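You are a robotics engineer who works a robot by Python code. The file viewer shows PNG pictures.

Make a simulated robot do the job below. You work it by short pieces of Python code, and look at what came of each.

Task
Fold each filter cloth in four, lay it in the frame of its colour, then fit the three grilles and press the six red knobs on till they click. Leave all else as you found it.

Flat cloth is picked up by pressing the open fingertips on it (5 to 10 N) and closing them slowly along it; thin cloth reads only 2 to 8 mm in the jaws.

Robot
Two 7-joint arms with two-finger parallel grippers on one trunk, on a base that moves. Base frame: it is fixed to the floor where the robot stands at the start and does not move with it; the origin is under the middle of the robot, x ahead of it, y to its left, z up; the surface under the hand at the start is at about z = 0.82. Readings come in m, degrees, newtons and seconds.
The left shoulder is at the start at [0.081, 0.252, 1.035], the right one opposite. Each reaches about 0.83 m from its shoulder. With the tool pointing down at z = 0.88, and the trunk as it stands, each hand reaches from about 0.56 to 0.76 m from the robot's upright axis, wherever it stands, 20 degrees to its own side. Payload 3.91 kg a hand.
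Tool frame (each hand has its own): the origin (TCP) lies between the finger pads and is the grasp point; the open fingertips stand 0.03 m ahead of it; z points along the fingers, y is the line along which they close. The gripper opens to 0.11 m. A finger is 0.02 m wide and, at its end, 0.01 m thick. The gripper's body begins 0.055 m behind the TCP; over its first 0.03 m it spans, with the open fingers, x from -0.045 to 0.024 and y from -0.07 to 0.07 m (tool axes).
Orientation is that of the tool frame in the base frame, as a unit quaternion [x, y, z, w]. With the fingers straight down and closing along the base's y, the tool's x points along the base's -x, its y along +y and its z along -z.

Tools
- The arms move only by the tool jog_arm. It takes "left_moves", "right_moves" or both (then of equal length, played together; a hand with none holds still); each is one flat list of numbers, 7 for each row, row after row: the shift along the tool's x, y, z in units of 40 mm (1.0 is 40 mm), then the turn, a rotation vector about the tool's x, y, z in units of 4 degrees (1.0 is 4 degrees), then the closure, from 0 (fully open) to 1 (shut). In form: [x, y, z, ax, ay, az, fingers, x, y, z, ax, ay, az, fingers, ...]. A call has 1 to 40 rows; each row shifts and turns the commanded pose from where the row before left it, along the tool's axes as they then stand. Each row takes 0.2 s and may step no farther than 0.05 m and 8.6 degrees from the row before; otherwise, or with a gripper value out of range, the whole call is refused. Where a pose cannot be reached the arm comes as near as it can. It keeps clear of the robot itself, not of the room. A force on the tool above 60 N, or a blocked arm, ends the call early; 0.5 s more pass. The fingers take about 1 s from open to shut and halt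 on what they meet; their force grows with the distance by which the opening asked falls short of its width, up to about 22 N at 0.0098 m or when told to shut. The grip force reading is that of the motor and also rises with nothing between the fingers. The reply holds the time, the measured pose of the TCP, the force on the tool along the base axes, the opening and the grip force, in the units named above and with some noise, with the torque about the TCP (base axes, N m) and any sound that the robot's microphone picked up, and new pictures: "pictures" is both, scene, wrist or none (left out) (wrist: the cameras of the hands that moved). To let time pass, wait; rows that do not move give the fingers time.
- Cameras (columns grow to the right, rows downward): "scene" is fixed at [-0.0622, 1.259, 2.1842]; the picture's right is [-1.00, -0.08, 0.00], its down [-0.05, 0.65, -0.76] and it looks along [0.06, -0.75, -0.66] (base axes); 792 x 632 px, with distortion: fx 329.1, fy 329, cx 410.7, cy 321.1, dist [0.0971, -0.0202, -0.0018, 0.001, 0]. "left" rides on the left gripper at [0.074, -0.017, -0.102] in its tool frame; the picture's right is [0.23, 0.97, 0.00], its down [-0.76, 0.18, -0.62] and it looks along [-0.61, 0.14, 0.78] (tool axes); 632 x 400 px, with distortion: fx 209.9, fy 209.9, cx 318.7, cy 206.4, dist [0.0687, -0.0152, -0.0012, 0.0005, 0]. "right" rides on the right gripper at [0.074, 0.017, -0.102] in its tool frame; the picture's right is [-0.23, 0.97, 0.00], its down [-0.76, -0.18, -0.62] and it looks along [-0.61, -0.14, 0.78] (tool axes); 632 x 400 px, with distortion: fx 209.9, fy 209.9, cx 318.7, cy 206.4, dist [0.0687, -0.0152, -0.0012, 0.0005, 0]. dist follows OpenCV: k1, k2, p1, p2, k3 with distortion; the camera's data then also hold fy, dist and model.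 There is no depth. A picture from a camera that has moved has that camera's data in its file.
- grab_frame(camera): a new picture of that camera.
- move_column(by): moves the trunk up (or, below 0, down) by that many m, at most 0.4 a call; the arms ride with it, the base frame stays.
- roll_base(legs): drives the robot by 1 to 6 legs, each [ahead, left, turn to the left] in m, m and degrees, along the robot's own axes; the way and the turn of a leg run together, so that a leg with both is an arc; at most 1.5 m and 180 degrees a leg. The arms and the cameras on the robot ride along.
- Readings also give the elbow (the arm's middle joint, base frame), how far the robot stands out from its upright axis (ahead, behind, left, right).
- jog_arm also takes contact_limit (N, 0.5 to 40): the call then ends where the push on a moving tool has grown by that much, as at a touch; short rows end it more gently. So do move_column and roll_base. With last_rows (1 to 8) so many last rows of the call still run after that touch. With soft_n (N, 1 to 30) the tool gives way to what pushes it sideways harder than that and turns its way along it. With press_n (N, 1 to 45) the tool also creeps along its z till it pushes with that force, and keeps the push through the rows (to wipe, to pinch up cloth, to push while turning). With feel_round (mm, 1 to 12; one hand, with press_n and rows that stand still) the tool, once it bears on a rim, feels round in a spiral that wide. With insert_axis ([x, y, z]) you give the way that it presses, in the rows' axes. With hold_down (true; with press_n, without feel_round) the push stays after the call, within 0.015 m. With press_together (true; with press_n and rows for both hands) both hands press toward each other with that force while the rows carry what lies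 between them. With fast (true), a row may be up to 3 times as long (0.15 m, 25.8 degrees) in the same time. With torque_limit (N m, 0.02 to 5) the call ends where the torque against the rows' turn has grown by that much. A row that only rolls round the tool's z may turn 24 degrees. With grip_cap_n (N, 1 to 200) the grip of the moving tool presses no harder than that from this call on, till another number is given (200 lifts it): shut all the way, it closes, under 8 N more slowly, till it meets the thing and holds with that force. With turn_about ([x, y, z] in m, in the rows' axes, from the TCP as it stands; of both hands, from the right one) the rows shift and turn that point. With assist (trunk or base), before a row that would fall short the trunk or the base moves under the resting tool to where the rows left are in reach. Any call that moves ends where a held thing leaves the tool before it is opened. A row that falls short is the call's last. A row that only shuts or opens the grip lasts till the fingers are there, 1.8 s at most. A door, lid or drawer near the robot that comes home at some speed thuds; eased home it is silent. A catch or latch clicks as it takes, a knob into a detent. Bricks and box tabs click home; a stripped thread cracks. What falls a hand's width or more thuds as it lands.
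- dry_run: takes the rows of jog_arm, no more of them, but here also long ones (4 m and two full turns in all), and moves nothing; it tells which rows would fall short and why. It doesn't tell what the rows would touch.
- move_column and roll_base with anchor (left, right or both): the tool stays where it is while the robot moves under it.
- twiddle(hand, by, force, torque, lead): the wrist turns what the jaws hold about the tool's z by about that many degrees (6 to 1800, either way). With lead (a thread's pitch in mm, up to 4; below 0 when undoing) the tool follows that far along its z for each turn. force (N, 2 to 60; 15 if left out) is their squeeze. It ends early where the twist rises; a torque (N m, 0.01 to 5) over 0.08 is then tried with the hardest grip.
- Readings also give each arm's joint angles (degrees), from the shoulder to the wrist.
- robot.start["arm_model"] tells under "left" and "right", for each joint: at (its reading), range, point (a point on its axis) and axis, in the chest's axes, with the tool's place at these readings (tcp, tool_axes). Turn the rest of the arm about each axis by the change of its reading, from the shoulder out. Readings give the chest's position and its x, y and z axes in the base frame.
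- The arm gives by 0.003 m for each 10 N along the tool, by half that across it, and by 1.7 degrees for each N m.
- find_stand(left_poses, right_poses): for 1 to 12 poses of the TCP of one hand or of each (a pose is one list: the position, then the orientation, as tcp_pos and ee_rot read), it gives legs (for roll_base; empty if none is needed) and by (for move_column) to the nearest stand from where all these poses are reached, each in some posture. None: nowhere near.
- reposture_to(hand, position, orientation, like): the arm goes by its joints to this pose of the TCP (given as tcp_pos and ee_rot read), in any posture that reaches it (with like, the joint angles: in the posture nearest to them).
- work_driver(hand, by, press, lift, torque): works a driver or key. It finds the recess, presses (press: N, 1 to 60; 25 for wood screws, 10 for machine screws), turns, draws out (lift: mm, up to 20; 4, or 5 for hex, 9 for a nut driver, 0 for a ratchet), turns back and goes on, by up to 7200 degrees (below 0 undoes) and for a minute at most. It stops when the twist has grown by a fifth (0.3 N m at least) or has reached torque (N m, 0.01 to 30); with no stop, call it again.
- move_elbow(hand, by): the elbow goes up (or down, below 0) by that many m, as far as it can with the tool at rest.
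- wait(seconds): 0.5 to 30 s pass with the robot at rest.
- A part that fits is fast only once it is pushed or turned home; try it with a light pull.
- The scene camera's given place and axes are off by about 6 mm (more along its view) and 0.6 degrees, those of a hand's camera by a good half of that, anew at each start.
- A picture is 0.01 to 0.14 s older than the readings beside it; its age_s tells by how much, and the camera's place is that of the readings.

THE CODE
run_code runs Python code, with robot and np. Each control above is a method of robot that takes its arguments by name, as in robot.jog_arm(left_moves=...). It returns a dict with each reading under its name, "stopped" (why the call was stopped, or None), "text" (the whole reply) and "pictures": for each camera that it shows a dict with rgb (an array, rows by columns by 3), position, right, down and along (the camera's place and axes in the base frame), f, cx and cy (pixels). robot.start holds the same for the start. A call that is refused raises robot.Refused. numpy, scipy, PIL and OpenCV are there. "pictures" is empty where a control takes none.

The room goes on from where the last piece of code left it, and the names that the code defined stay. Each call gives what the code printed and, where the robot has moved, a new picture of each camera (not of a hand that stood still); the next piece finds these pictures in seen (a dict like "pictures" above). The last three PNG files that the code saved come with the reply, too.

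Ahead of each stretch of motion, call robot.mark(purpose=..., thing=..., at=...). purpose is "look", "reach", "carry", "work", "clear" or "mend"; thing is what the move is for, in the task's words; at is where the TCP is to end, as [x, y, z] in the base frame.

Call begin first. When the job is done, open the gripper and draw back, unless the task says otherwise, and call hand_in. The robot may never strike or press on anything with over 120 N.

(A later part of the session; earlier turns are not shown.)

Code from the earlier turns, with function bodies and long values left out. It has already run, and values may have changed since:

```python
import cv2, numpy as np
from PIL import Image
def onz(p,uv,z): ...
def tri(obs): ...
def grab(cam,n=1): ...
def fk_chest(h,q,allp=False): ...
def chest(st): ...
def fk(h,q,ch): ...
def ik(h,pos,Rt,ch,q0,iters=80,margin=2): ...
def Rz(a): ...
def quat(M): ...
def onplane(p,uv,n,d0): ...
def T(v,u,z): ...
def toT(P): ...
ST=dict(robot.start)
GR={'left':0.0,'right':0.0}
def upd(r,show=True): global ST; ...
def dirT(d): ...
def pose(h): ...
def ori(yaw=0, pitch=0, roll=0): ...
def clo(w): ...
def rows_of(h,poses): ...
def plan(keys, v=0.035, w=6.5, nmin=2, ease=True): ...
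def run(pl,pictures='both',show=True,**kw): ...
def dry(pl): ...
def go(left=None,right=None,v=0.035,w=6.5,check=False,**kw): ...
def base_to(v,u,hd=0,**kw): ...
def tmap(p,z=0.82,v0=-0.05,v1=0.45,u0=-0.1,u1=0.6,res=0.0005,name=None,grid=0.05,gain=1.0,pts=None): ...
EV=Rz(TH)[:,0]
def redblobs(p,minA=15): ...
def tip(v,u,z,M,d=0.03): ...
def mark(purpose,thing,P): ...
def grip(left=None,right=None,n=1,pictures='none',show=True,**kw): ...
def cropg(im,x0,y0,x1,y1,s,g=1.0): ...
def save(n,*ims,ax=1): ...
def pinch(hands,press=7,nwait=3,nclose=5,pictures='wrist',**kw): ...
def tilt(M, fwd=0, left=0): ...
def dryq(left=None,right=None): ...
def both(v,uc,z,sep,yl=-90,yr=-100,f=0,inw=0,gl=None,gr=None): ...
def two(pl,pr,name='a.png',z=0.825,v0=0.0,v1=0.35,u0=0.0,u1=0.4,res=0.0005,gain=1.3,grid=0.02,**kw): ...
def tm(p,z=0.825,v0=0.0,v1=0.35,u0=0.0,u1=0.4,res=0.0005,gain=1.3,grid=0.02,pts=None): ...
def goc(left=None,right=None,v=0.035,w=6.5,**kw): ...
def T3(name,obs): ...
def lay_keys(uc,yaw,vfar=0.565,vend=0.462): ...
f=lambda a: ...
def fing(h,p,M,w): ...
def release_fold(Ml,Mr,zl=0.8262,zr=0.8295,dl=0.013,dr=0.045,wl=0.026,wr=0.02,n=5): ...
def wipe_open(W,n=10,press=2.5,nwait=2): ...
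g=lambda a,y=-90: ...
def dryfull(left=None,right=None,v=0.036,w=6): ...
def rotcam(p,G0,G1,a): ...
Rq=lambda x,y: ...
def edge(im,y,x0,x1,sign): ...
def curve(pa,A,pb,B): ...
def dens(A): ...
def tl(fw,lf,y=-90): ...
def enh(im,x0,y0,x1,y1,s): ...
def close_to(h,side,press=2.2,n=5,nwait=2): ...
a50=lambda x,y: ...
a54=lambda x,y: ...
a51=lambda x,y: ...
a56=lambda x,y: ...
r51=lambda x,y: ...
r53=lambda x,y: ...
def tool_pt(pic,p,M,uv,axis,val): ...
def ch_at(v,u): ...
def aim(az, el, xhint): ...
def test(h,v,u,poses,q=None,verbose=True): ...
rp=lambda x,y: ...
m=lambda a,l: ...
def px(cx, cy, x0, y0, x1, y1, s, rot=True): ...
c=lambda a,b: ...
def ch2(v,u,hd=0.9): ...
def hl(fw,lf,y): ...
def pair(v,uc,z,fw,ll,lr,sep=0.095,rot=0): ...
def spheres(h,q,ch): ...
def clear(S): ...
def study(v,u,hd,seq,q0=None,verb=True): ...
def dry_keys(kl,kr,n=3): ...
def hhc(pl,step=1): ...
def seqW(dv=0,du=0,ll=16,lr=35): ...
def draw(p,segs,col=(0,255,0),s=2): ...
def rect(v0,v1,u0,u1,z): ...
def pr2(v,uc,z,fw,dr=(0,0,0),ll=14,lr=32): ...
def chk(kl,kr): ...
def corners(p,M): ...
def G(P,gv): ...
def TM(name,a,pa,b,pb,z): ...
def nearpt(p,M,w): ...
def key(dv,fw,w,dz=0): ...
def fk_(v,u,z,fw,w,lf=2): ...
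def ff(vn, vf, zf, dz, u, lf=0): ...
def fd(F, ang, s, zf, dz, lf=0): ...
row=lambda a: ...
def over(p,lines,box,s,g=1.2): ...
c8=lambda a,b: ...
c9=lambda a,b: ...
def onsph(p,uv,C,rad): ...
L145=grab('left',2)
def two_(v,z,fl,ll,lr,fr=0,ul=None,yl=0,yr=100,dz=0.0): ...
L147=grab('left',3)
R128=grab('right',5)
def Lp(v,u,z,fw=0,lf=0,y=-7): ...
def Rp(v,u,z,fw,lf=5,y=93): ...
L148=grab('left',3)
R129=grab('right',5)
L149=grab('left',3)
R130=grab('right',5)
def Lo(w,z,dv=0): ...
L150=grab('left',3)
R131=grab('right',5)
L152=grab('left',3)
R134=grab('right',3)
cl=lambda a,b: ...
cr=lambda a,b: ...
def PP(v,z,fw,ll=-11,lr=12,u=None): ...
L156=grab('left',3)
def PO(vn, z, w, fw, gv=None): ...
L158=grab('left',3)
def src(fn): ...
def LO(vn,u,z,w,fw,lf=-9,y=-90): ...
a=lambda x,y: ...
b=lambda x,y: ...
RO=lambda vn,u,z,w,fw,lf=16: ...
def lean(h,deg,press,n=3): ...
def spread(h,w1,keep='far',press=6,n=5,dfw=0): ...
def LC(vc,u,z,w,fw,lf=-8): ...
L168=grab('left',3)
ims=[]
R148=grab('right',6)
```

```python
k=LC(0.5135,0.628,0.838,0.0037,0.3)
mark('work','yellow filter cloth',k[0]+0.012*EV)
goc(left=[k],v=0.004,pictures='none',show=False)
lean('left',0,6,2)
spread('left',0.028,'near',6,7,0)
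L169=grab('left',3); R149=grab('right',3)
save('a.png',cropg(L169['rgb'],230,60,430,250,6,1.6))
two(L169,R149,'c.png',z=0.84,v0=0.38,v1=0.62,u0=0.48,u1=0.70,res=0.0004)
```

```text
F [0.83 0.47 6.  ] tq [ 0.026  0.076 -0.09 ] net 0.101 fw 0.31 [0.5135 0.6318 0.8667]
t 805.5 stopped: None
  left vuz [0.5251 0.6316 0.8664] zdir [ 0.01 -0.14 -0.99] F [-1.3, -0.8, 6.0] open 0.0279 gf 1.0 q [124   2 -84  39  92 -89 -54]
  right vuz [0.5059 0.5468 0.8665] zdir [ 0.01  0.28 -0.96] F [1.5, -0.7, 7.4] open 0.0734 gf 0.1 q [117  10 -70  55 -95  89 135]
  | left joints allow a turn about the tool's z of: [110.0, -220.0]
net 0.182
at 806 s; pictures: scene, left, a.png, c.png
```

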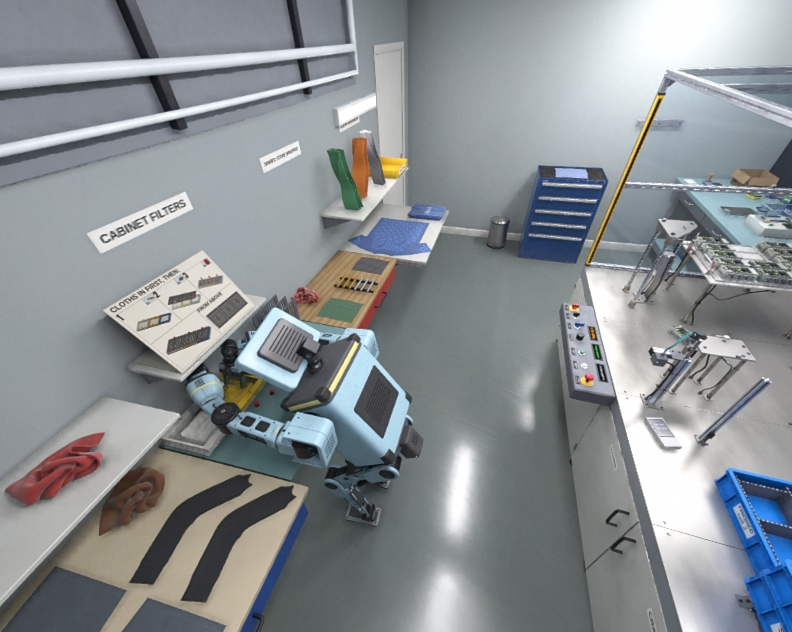

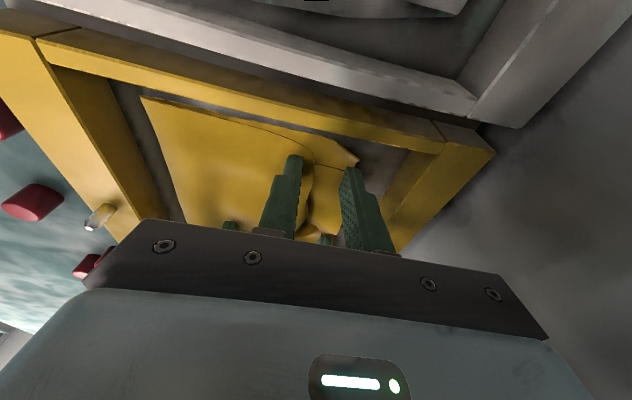

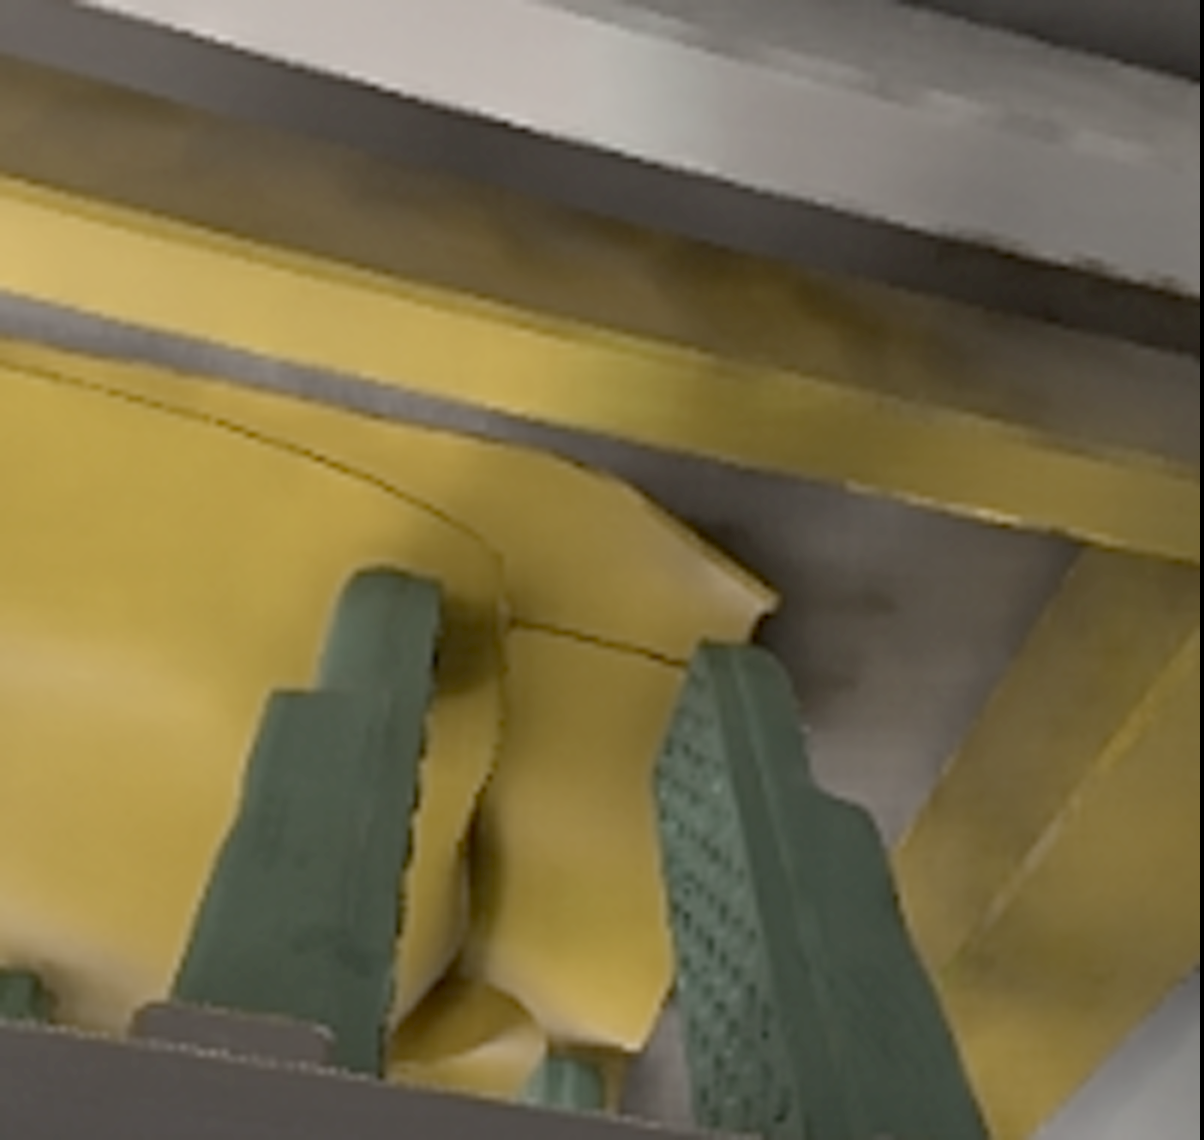

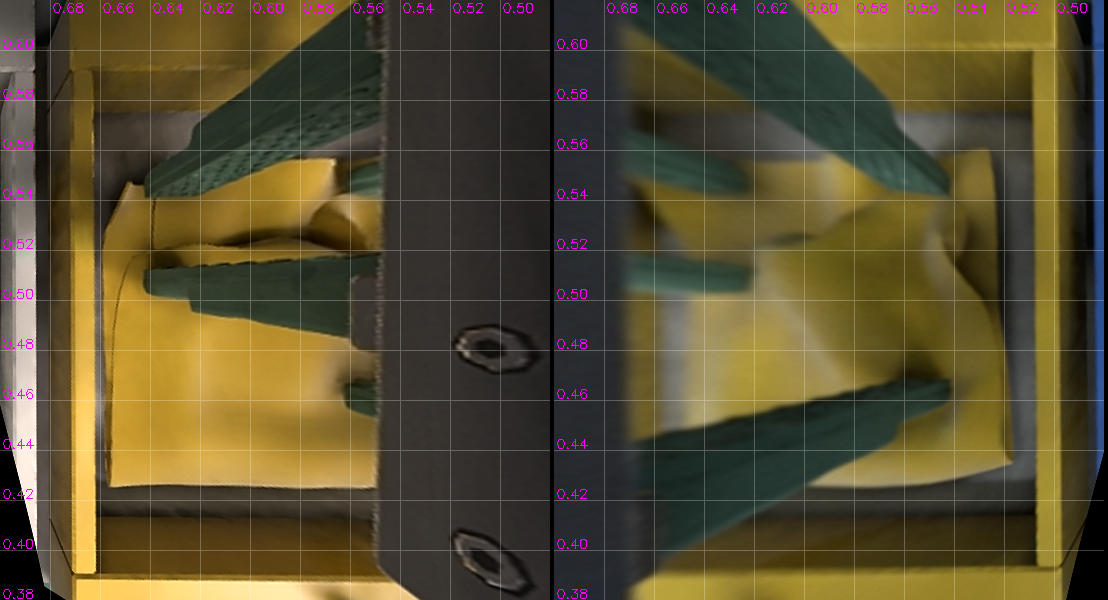

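```python
save('a.png',*[tm(p,z=0.826,v0=0.05,v1=0.35,u0=0.08,u1=0.48,res=0.0008) for p in (L147,L148,L149)])
save('b.png',*[tm(p,z=0.826,v0=0.05,v1=0.35,u0=0.08,u1=0.48,res=0.0008) for p in (R128,R129,R130)])
save('c.png',*[tm(p,z=0.826,v0=0.05,v1=0.35,u0=0.08,u1=0.48,res=0.0008) for p in (R131,L152,R134)])
```

```text
at 806 s; pictures: a.png, b.png, c.png
```

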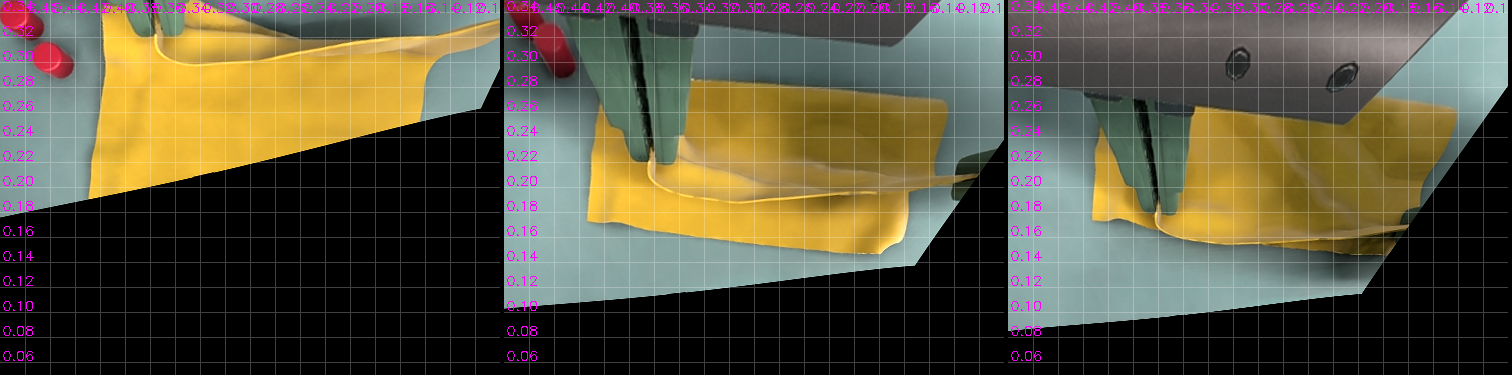

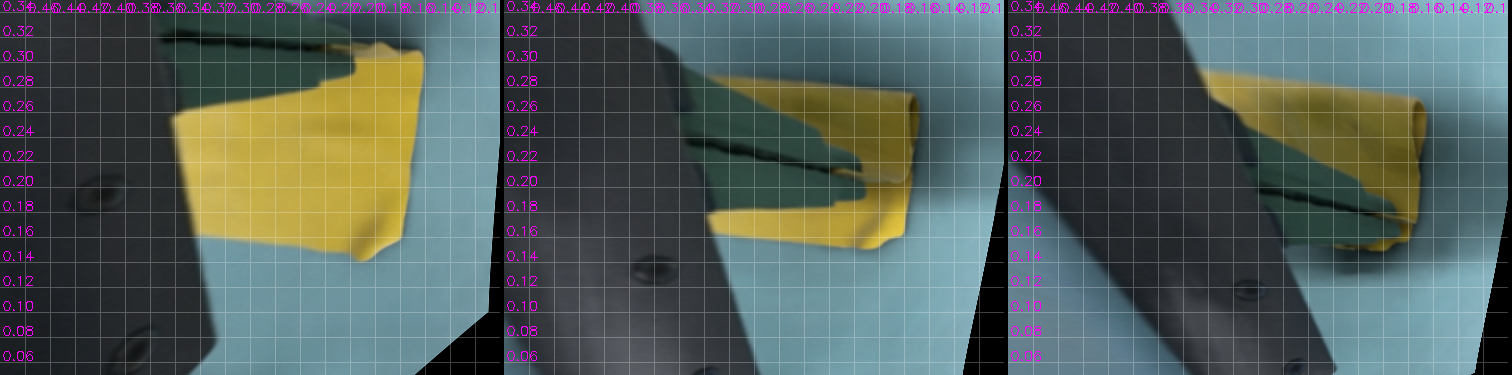

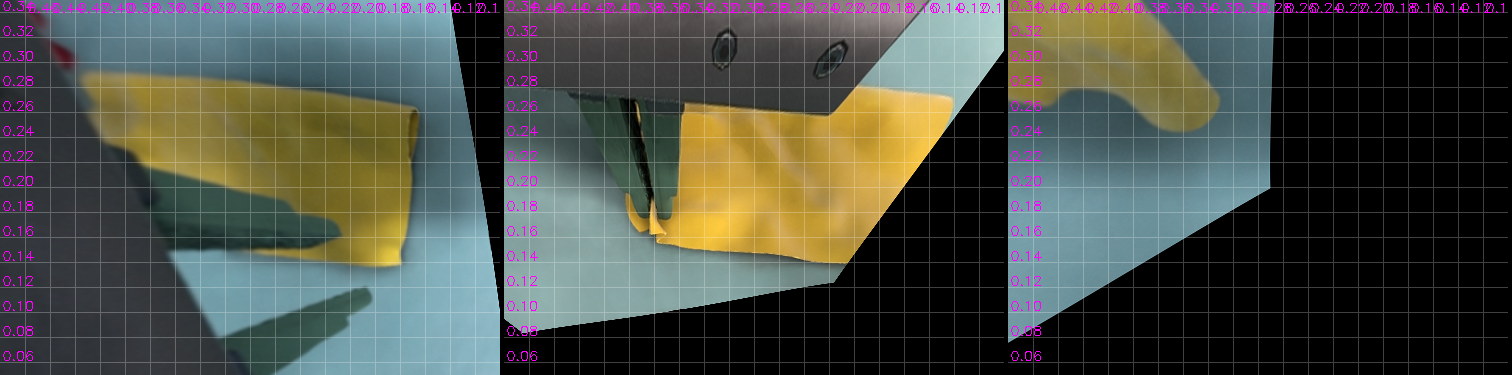

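```python
k=LC(0.520,0.628,0.878,0.028,0.3)
mark('clear','yellow filter cloth',k[0])
goc(left=[k],v=0.012,pictures='none')
L170=grab('left',3); R150=grab('right',3)
save('a.png',cropg(L170['rgb'],220,50,420,240,6,1.6))
two(L170,R150,'c.png',z=0.84,v0=0.38,v1=0.62,u0=0.48,u1=0.70,res=0.0004)
```

```text
t 806.9 stopped: None
  left vuz [0.5213 0.6327 0.9047] zdir [ 0.01 -0.14 -0.99] F [-0.3, -0.2, -0.7] open 0.0279 gf 0.1 q [128   2 -82  40  92 -93 -53]
  right vuz [0.5062 0.5468 0.8664] zdir [ 0.01  0.28 -0.96] F [0.6, -0.6, 8.1] open 0.0734 gf 0.0 q [117  10 -70  55 -95  89 135]
  | left joints allow a turn about the tool's z of: [120.0, -220.0]
at 807 s; pictures: scene, left, a.png, c.png
```

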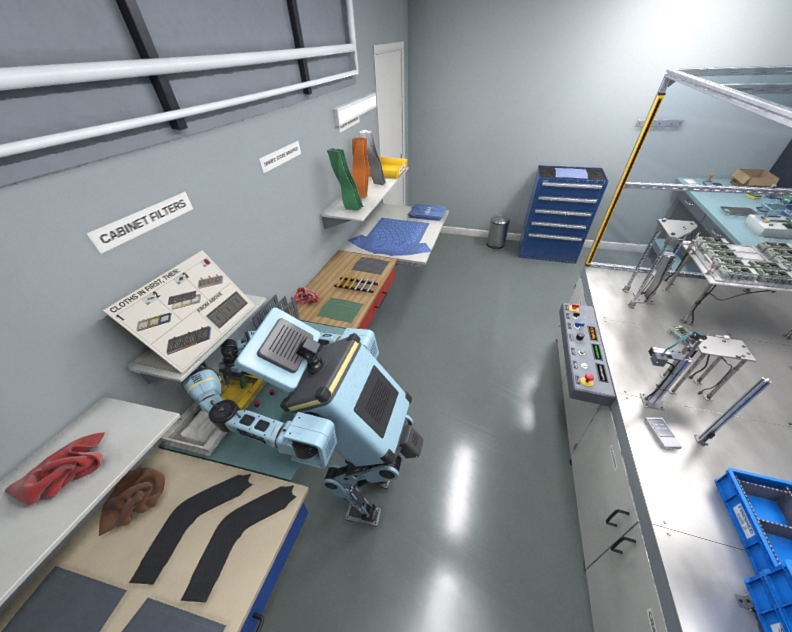

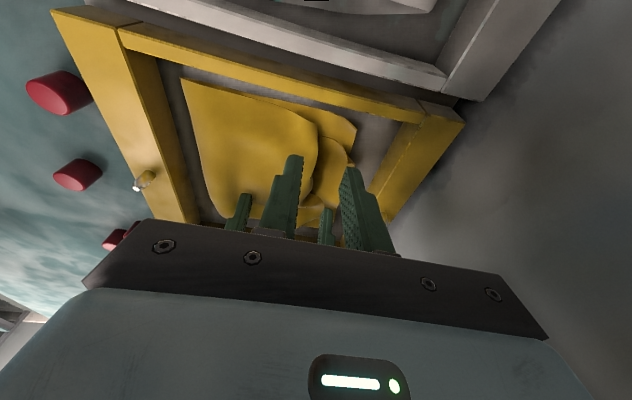

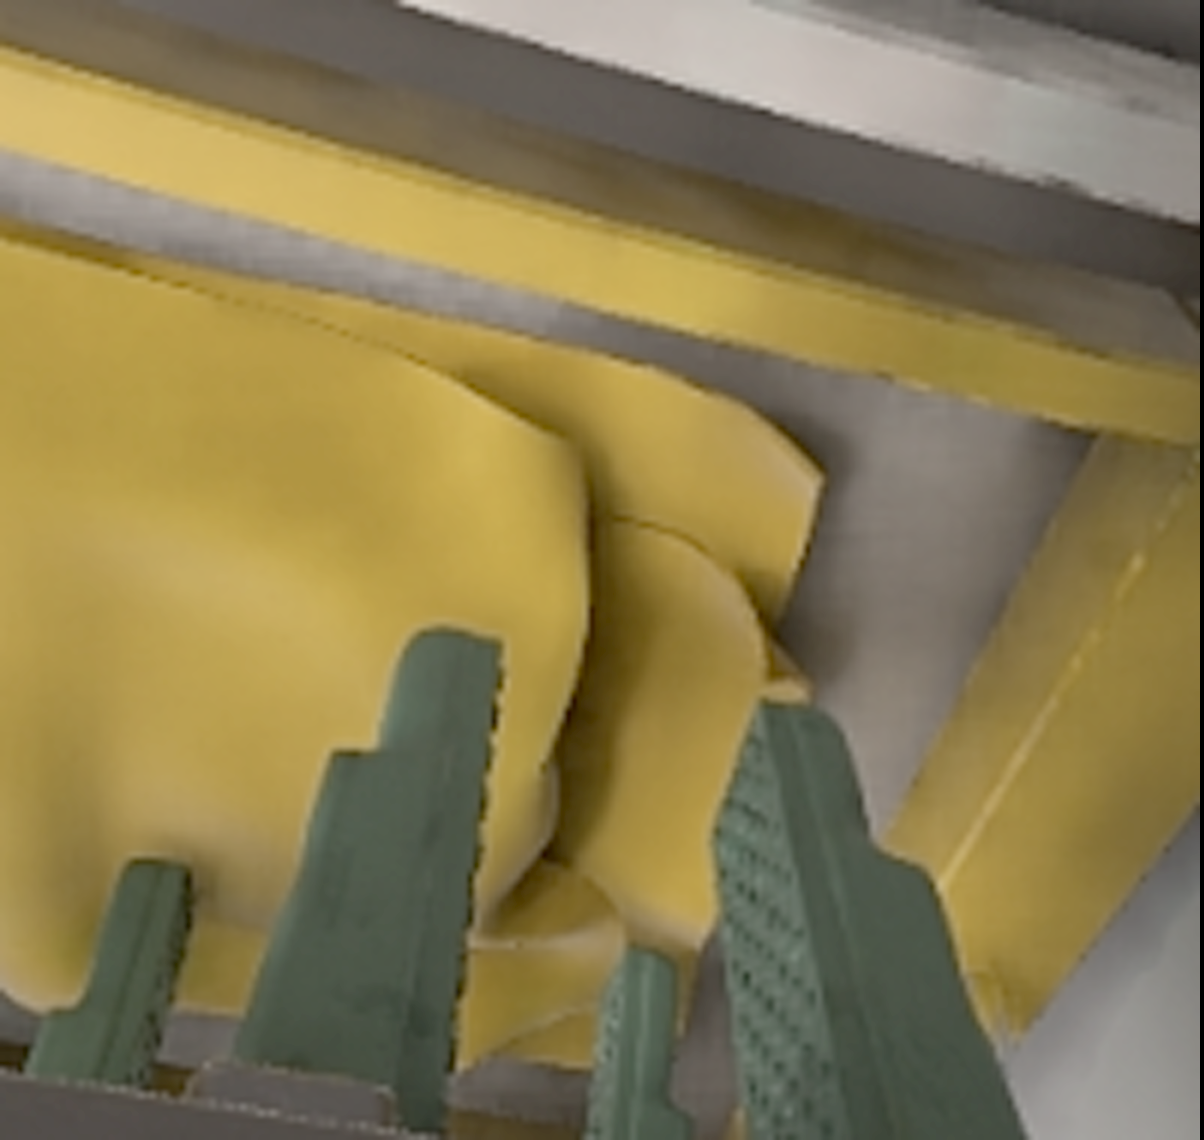

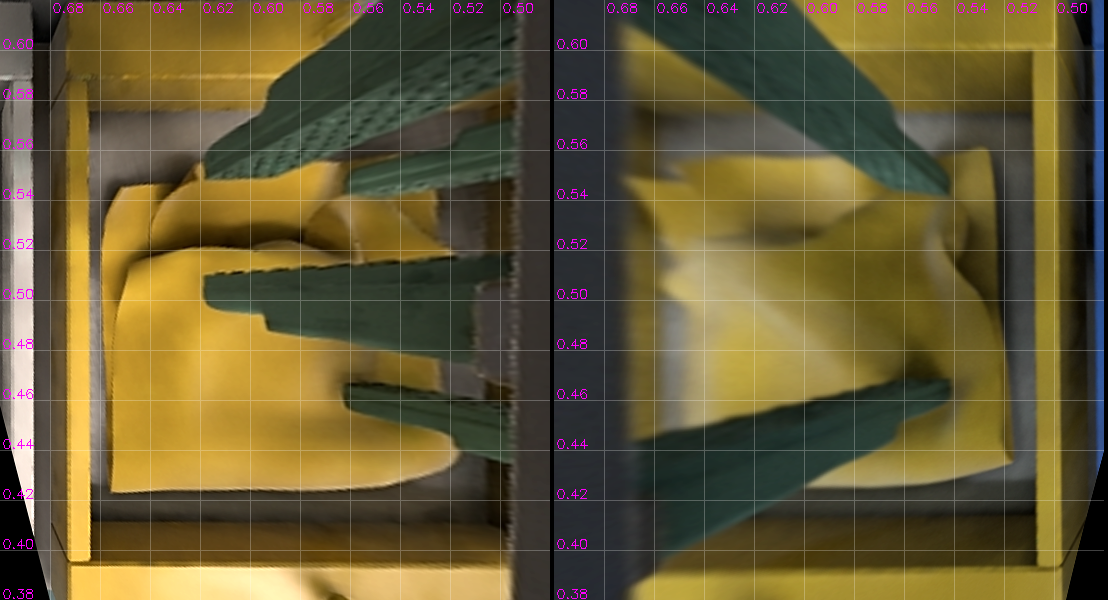

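```python
M0=pose('right')[1]
kr=[(tip(0.503,0.553,0.885,M0),M0,GR['right']),(tip(0.44,0.50,0.925,hl(8,12,105)),hl(8,12,105),GR['right']),(tip(0.33,0.40,0.96,hl(10,5,145)),hl(10,5,145),0.5),(tip(0.24,0.33,0.98,hl(10,0,185)),hl(10,0,185),0.5)]
print(chk([(None,)]*4,kr)); print(dryfull(right=kr))
ch=chest(ST); q=ST['right_joint angles']
for k in kr:
    q,e=ik('right',k[0],k[1],ch,q,iters=150); print(q.round(),round(e,4))
```

```text
((0.025, 'wall9'), (0.004, 'shelf0'), 0.028)
(20, 'every row is in reach')
[121.  10. -69.  55. -93.  93. 136.] 0.0
[122.  25. -68.  87. -94.  97. 136.] 0.0002
[125.  44. -64. 116. -86. 106. 107.] 0.0001
[127.  57. -56. 132. -74. 113.  72.] 0.0
at 807 s; pictures: scene
```

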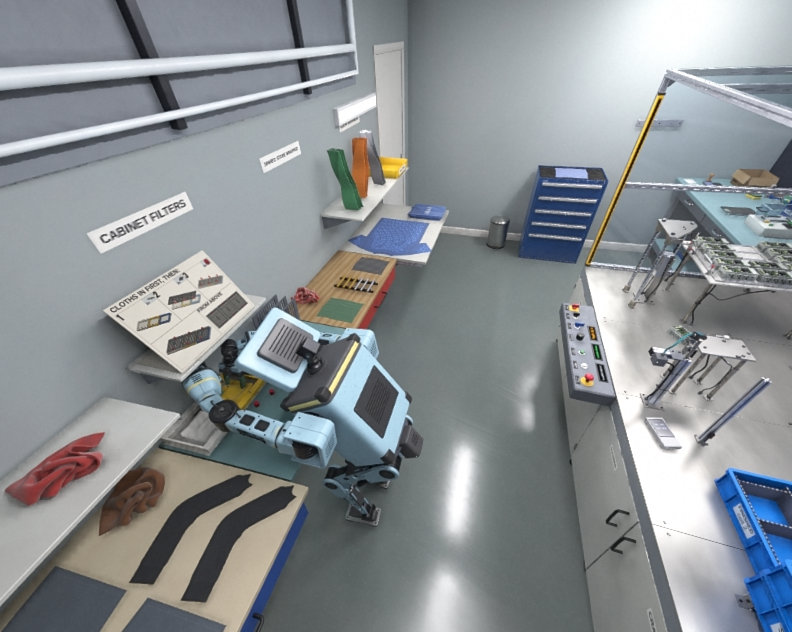

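```python
kr=[(tip(0.503,0.553,0.883,M0),M0,GR['right']),(tip(0.45,0.51,0.905,hl(10,14,100)),hl(10,14,100),GR['right']),(tip(0.33,0.41,0.92,hl(14,8,140)),hl(14,8,140),0.5),(tip(0.25,0.33,0.95,hl(12,0,185)),hl(12,0,185),0.5)]
print(chk([(None,)]*4,kr))
mark('clear','yellow filter cloth',kr[-1][0])
goc(right=kr[:1],v=0.015,pictures='none',show=False)
R151=grab('right',4)
goc(right=kr[1:],pictures='none')
L171=grab('left',3)
save('a.png',cropg(L171['rgb'],170,50,420,250,5,1.6)); save('b.png',cropg(R151['rgb'],210,100,440,270,5,1.6))
two(L171,R151,'c.png',z=0.84,v0=0.38,v1=0.62,u0=0.48,u1=0.70,res=0.0004)
```

```text
((0.025, 'wall9'), (0.035, 'shelf0'), 0.029)
t 812.2 stopped: None
  left vuz [0.5215 0.6322 0.904 ] zdir [ 0.01 -0.14 -0.99] F [-0.1, -0.4, -1.0] open 0.0279 gf 0.0 q [127   2 -82  40  92 -92 -53]
  right vuz [0.2437 0.3304 0.9794] zdir [ 0.21  0.   -0.98] F [0.6, -0.4, -0.2] open 0.0541 gf 0.0 q [127  60 -64 135 -80 106  71]
  | right joints allow a turn about the tool's z of: [100.0, -240.0]
at 812 s; pictures: scene, right, a.png, b.png, c.png
```

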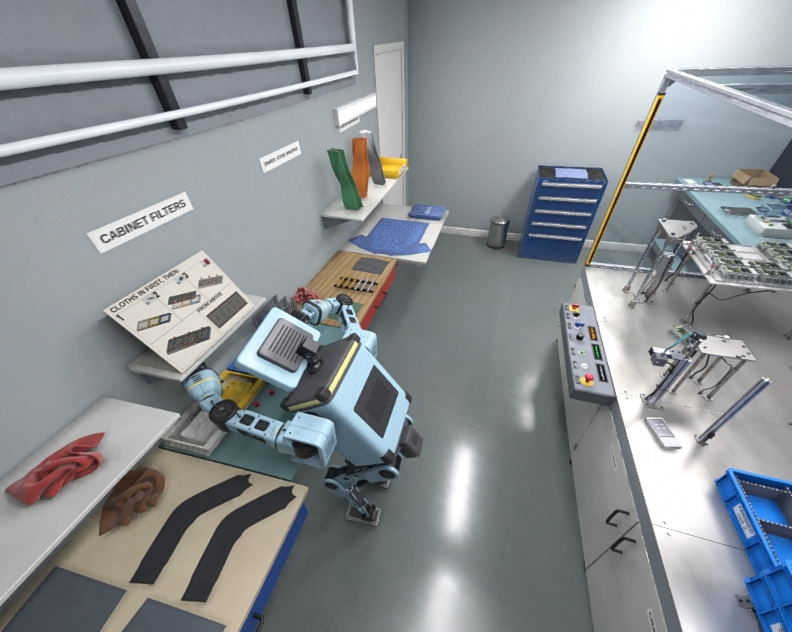

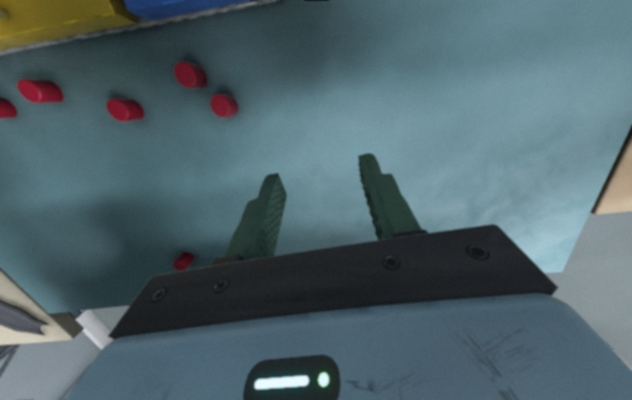

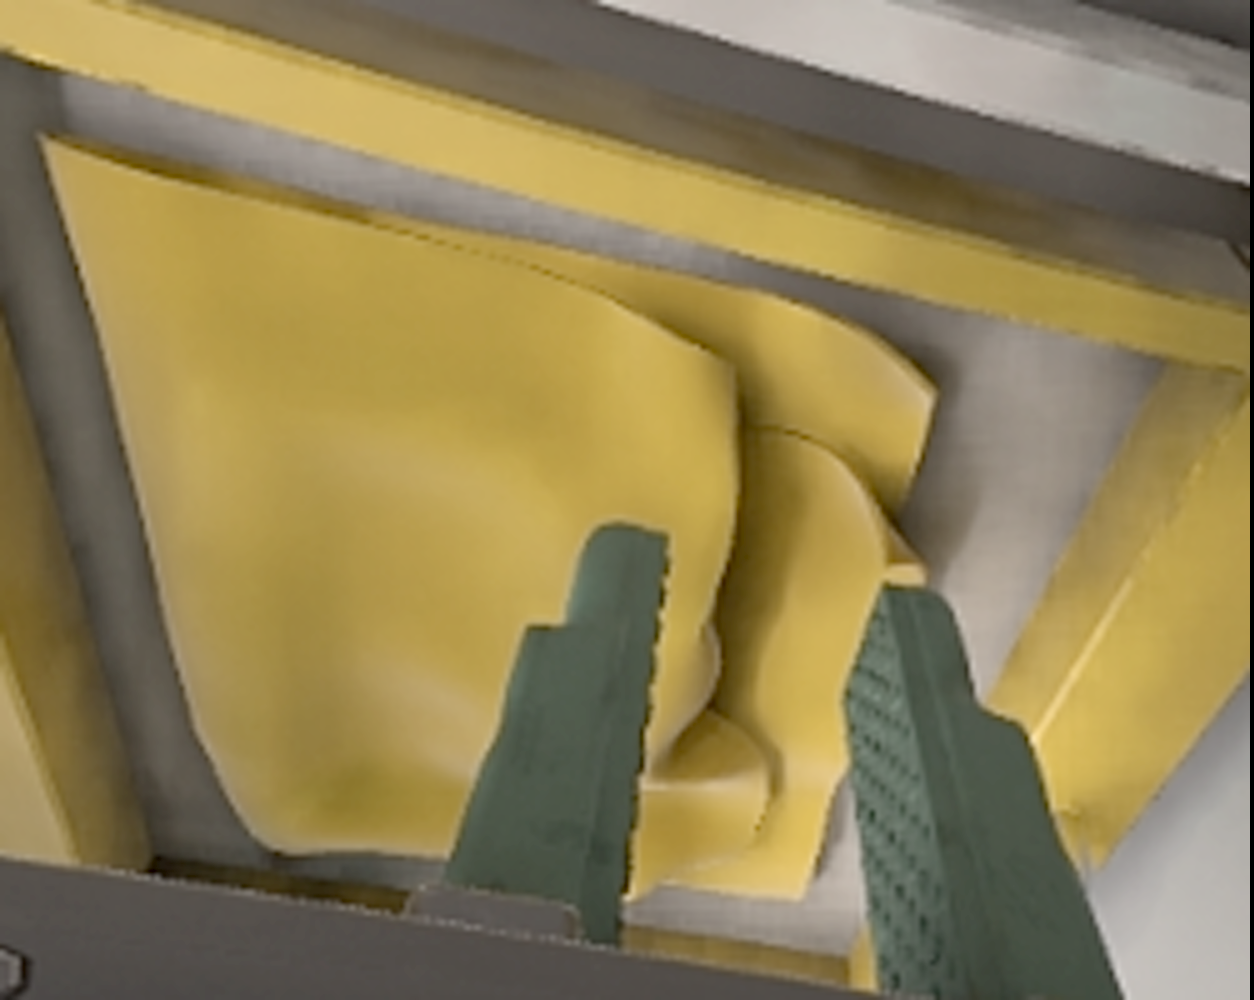

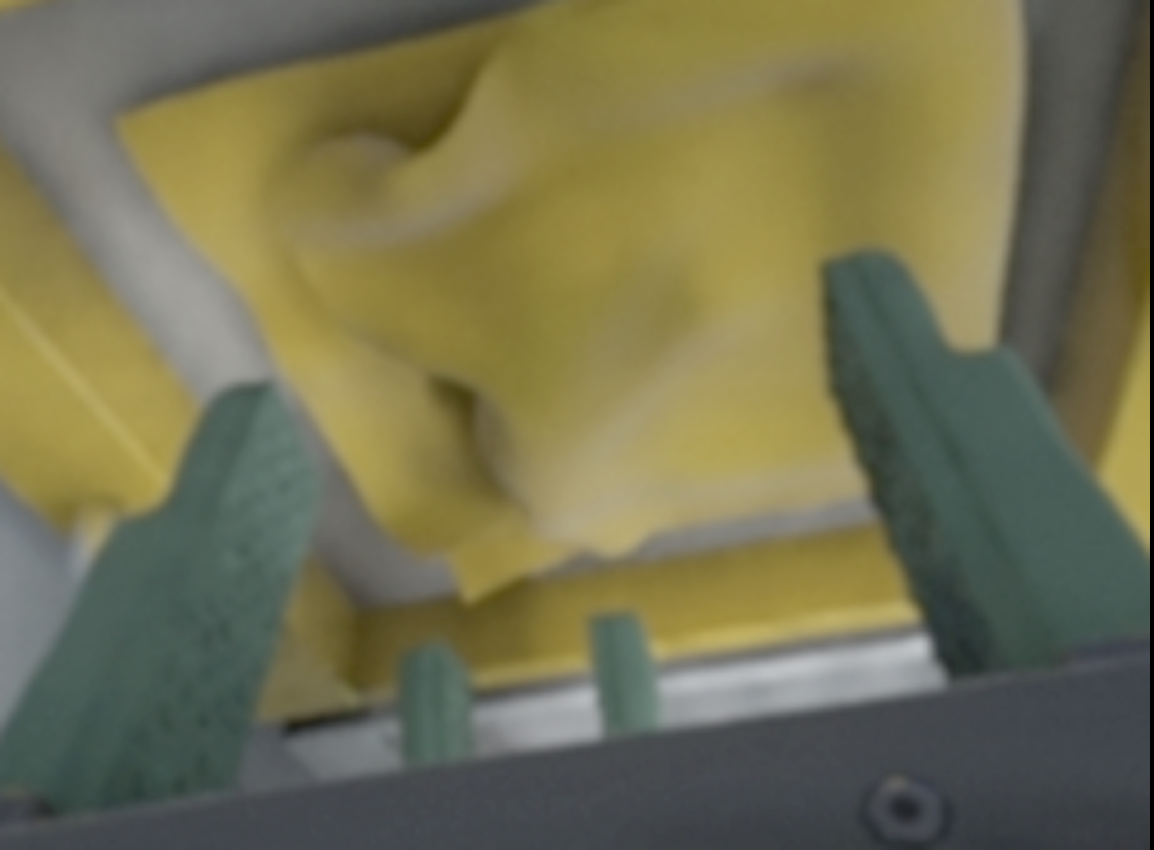

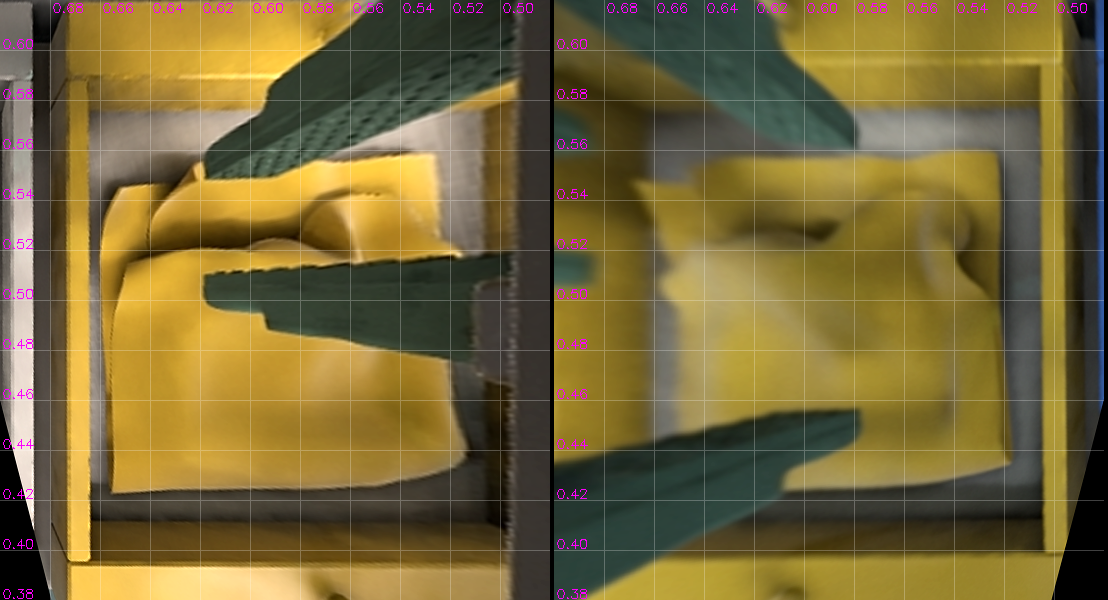

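```python
save('a.png',cropg(L149['rgb'],270,110,400,250,6,1.5),cropg(L145['rgb'],270,20,400,250,3.6,1.5))
save('b.png',cropg(R130['rgb'],250,90,420,250,5,1.5),cropg(R131['rgb'],250,90,420,250,5,1.5))
save('c.png',cropg(L171['rgb'],285,95,365,200,10,1.9),cropg(L156['rgb'],260,60,400,200,6,1.6))
```

```text
at 812 s; pictures: a.png, b.png, c.png
```

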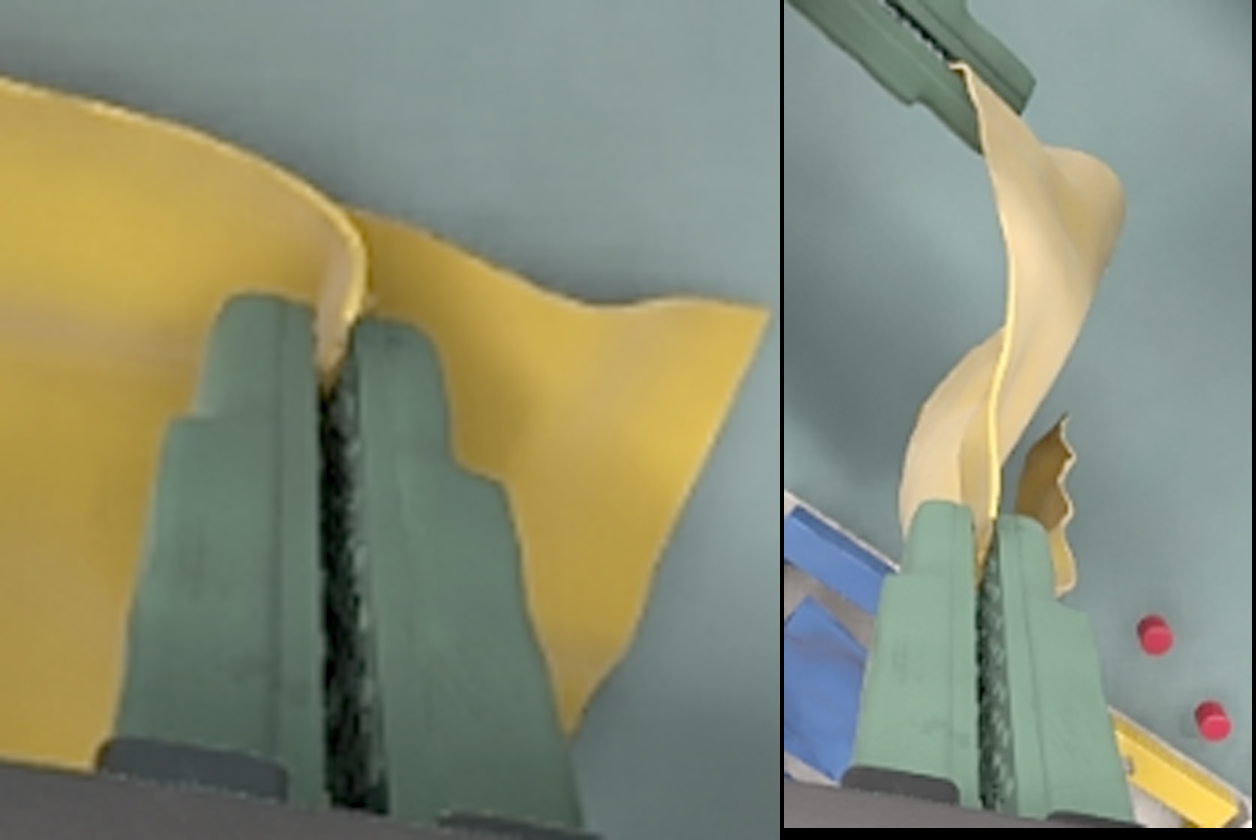

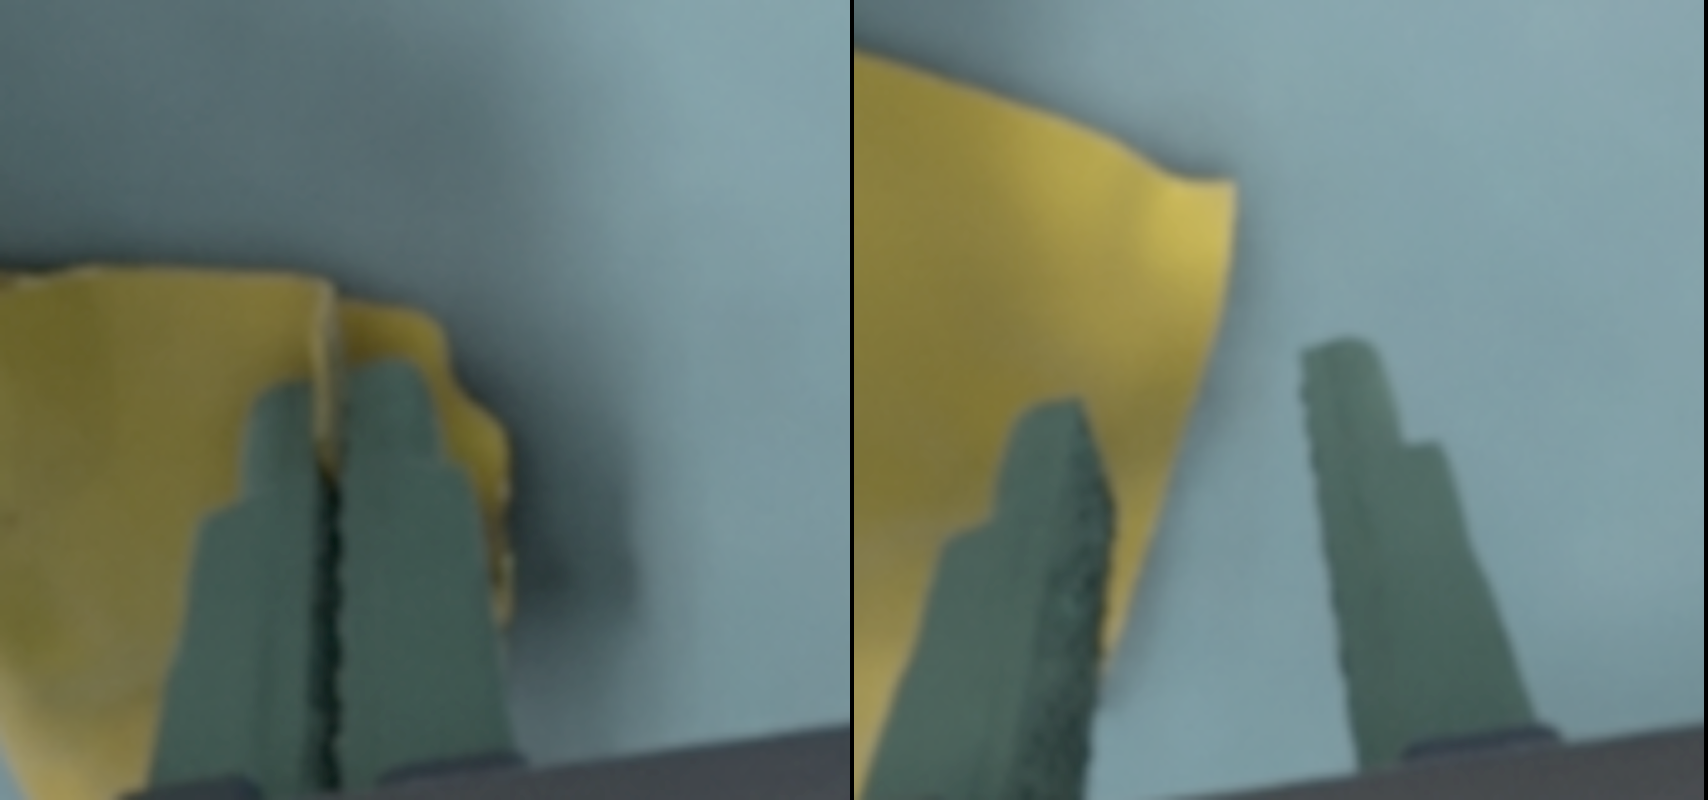

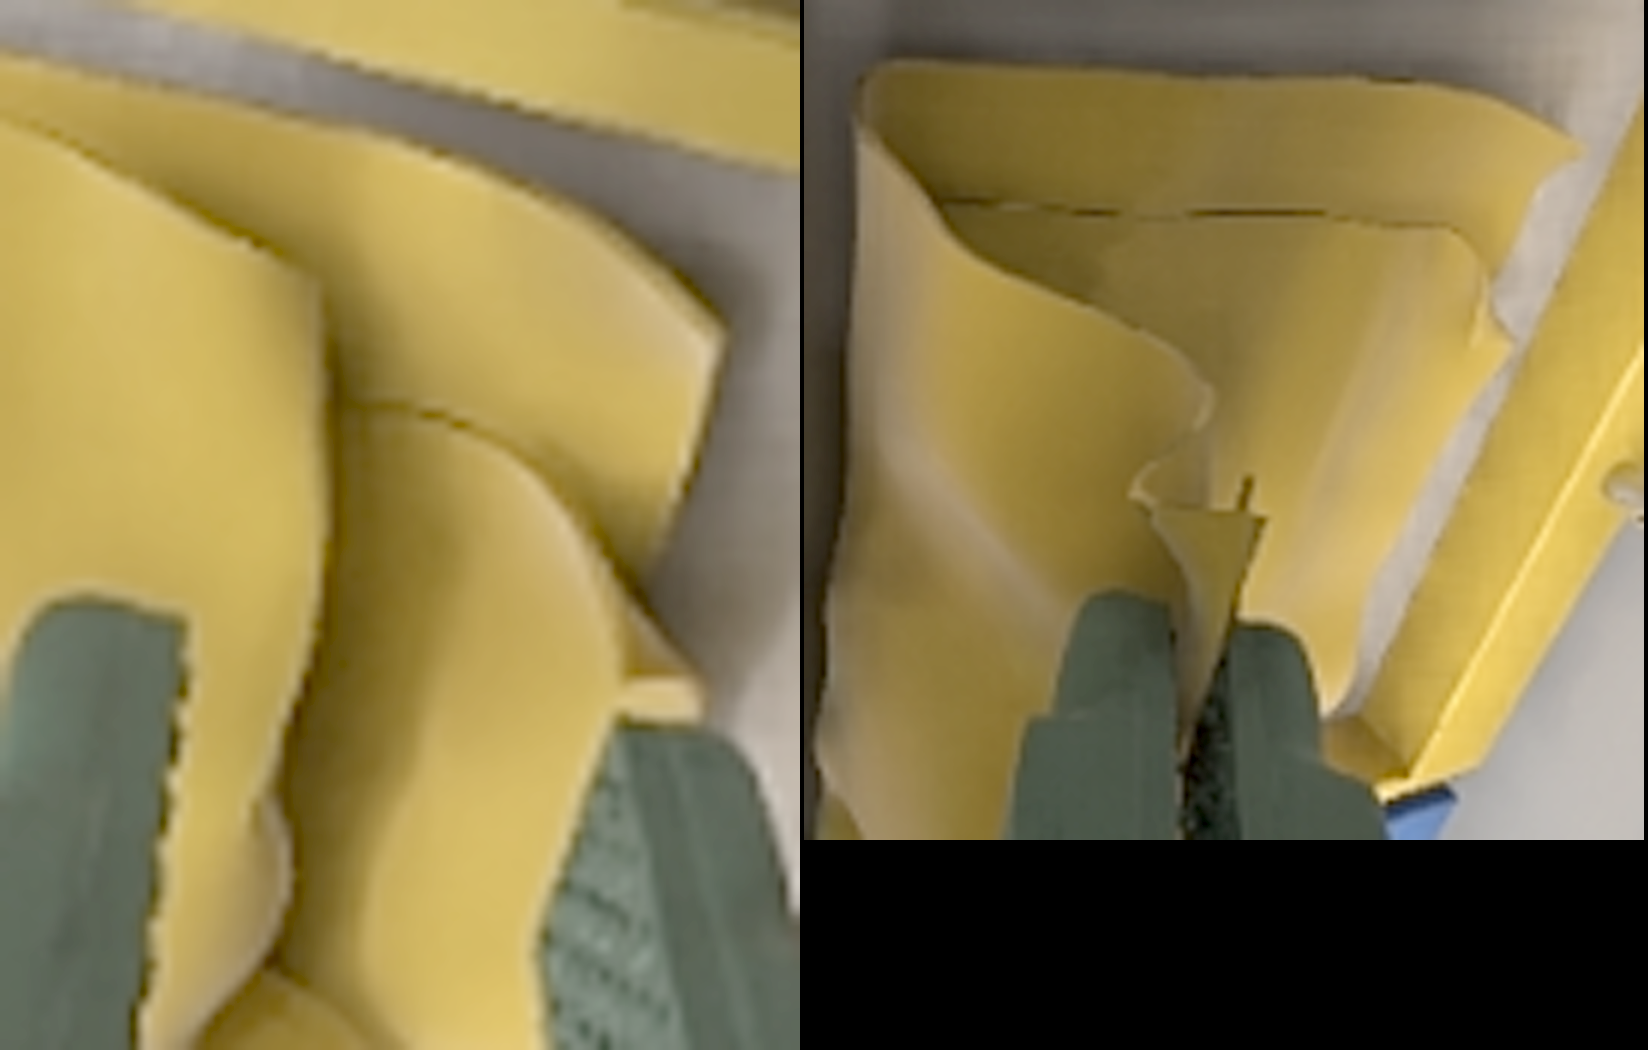

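```python
mark('reach','blue filter cloth',T(0.52,0.38,0.90))
r=base_to(-0.16,0.26,0.8,anchor='left')
```

```text
t 819.2 stopped: None
  left vuz [0.521  0.6329 0.9043] zdir [ 0.01 -0.13 -0.99] F [0.2, -0.3, -0.8] open 0.0279 gf 0.1 q [128  32 -82  40  92 -97 -82]
  right vuz [0.2359 0.0131 0.9793] zdir [ 0.21  0.   -0.98] F [0.5, -0.1, 0.0] open 0.0541 gf 0.1 q [128  60 -64 135 -79 106  71]
base [-0.1631  0.2628  0.    ] 0.9000000000000004
at 819 s; pictures: scene, right
```

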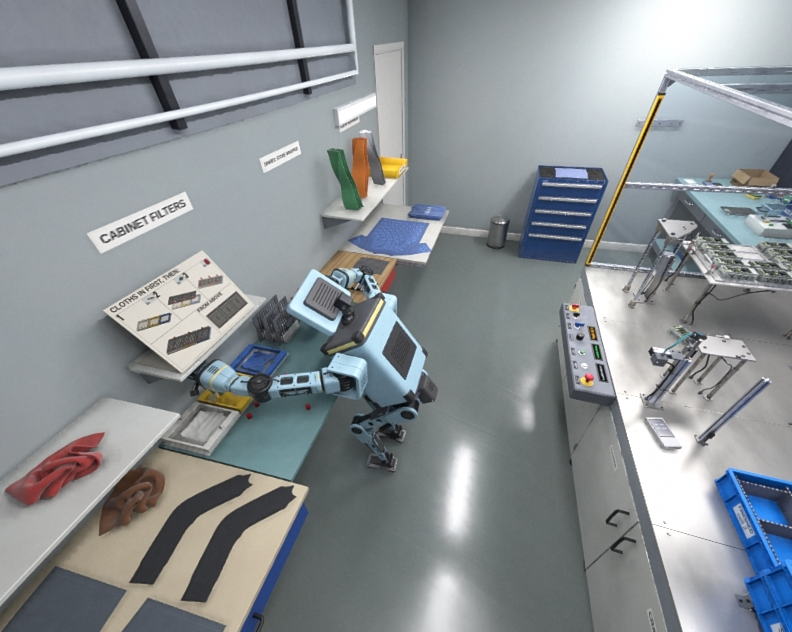

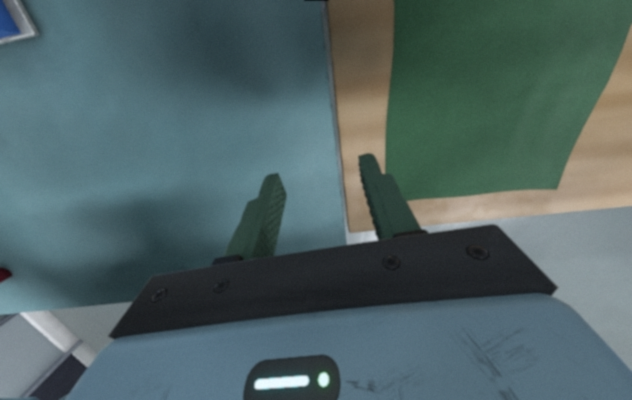

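```python
Ma=hl(12,0,-35); Mb=Rz(118)@hl(0,-14,-90)
kl=[(tip(0.485,0.53,0.90,Ma),Ma,clo(0.02)),(tip(0.49,0.41,0.895,Mb),Mb,clo(0.016))]
print(chk(kl,[(None,)]*2),dryfull(left=kl))
mark('reach','blue filter cloth',kl[-1][0])
goc(left=kl[:1],pictures='none',show=False); L172=grab('left',3)
goc(left=kl[1:],pictures='none'); L173=grab('left',3)
save('a.png',cropg(L172['rgb'],0,0,632,300,2,1.3),cropg(L173['rgb'],0,0,632,300,2,1.3),ax=0)
two(L172,L173,'c.png',z=0.84,v0=0.37,v1=0.62,u0=0.27,u1=0.50,res=0.0004)
```

```text
((0.023, 'brk20'), (0.141, 'rack11'), 0.292) (22, 'every row is in reach')
t 825.1 stopped: None
  left vuz [0.4826 0.4061 0.9236] zdir [ 0.22  0.11 -0.97] F [0.2, 0.0, -0.5] open 0.0156 gf 0.2 q [128  21 -84  75  78 -96  80]
  right vuz [0.2362 0.013  0.9792] zdir [ 0.21  0.   -0.98] F [0.4, -0.6, 0.3] open 0.0541 gf 0.0 q [127  61 -65 135 -81 106  71]
  | left joints allow a turn about the tool's z of: [250.0, -90.0]
at 825 s; pictures: scene, left, a.png, c.png
```

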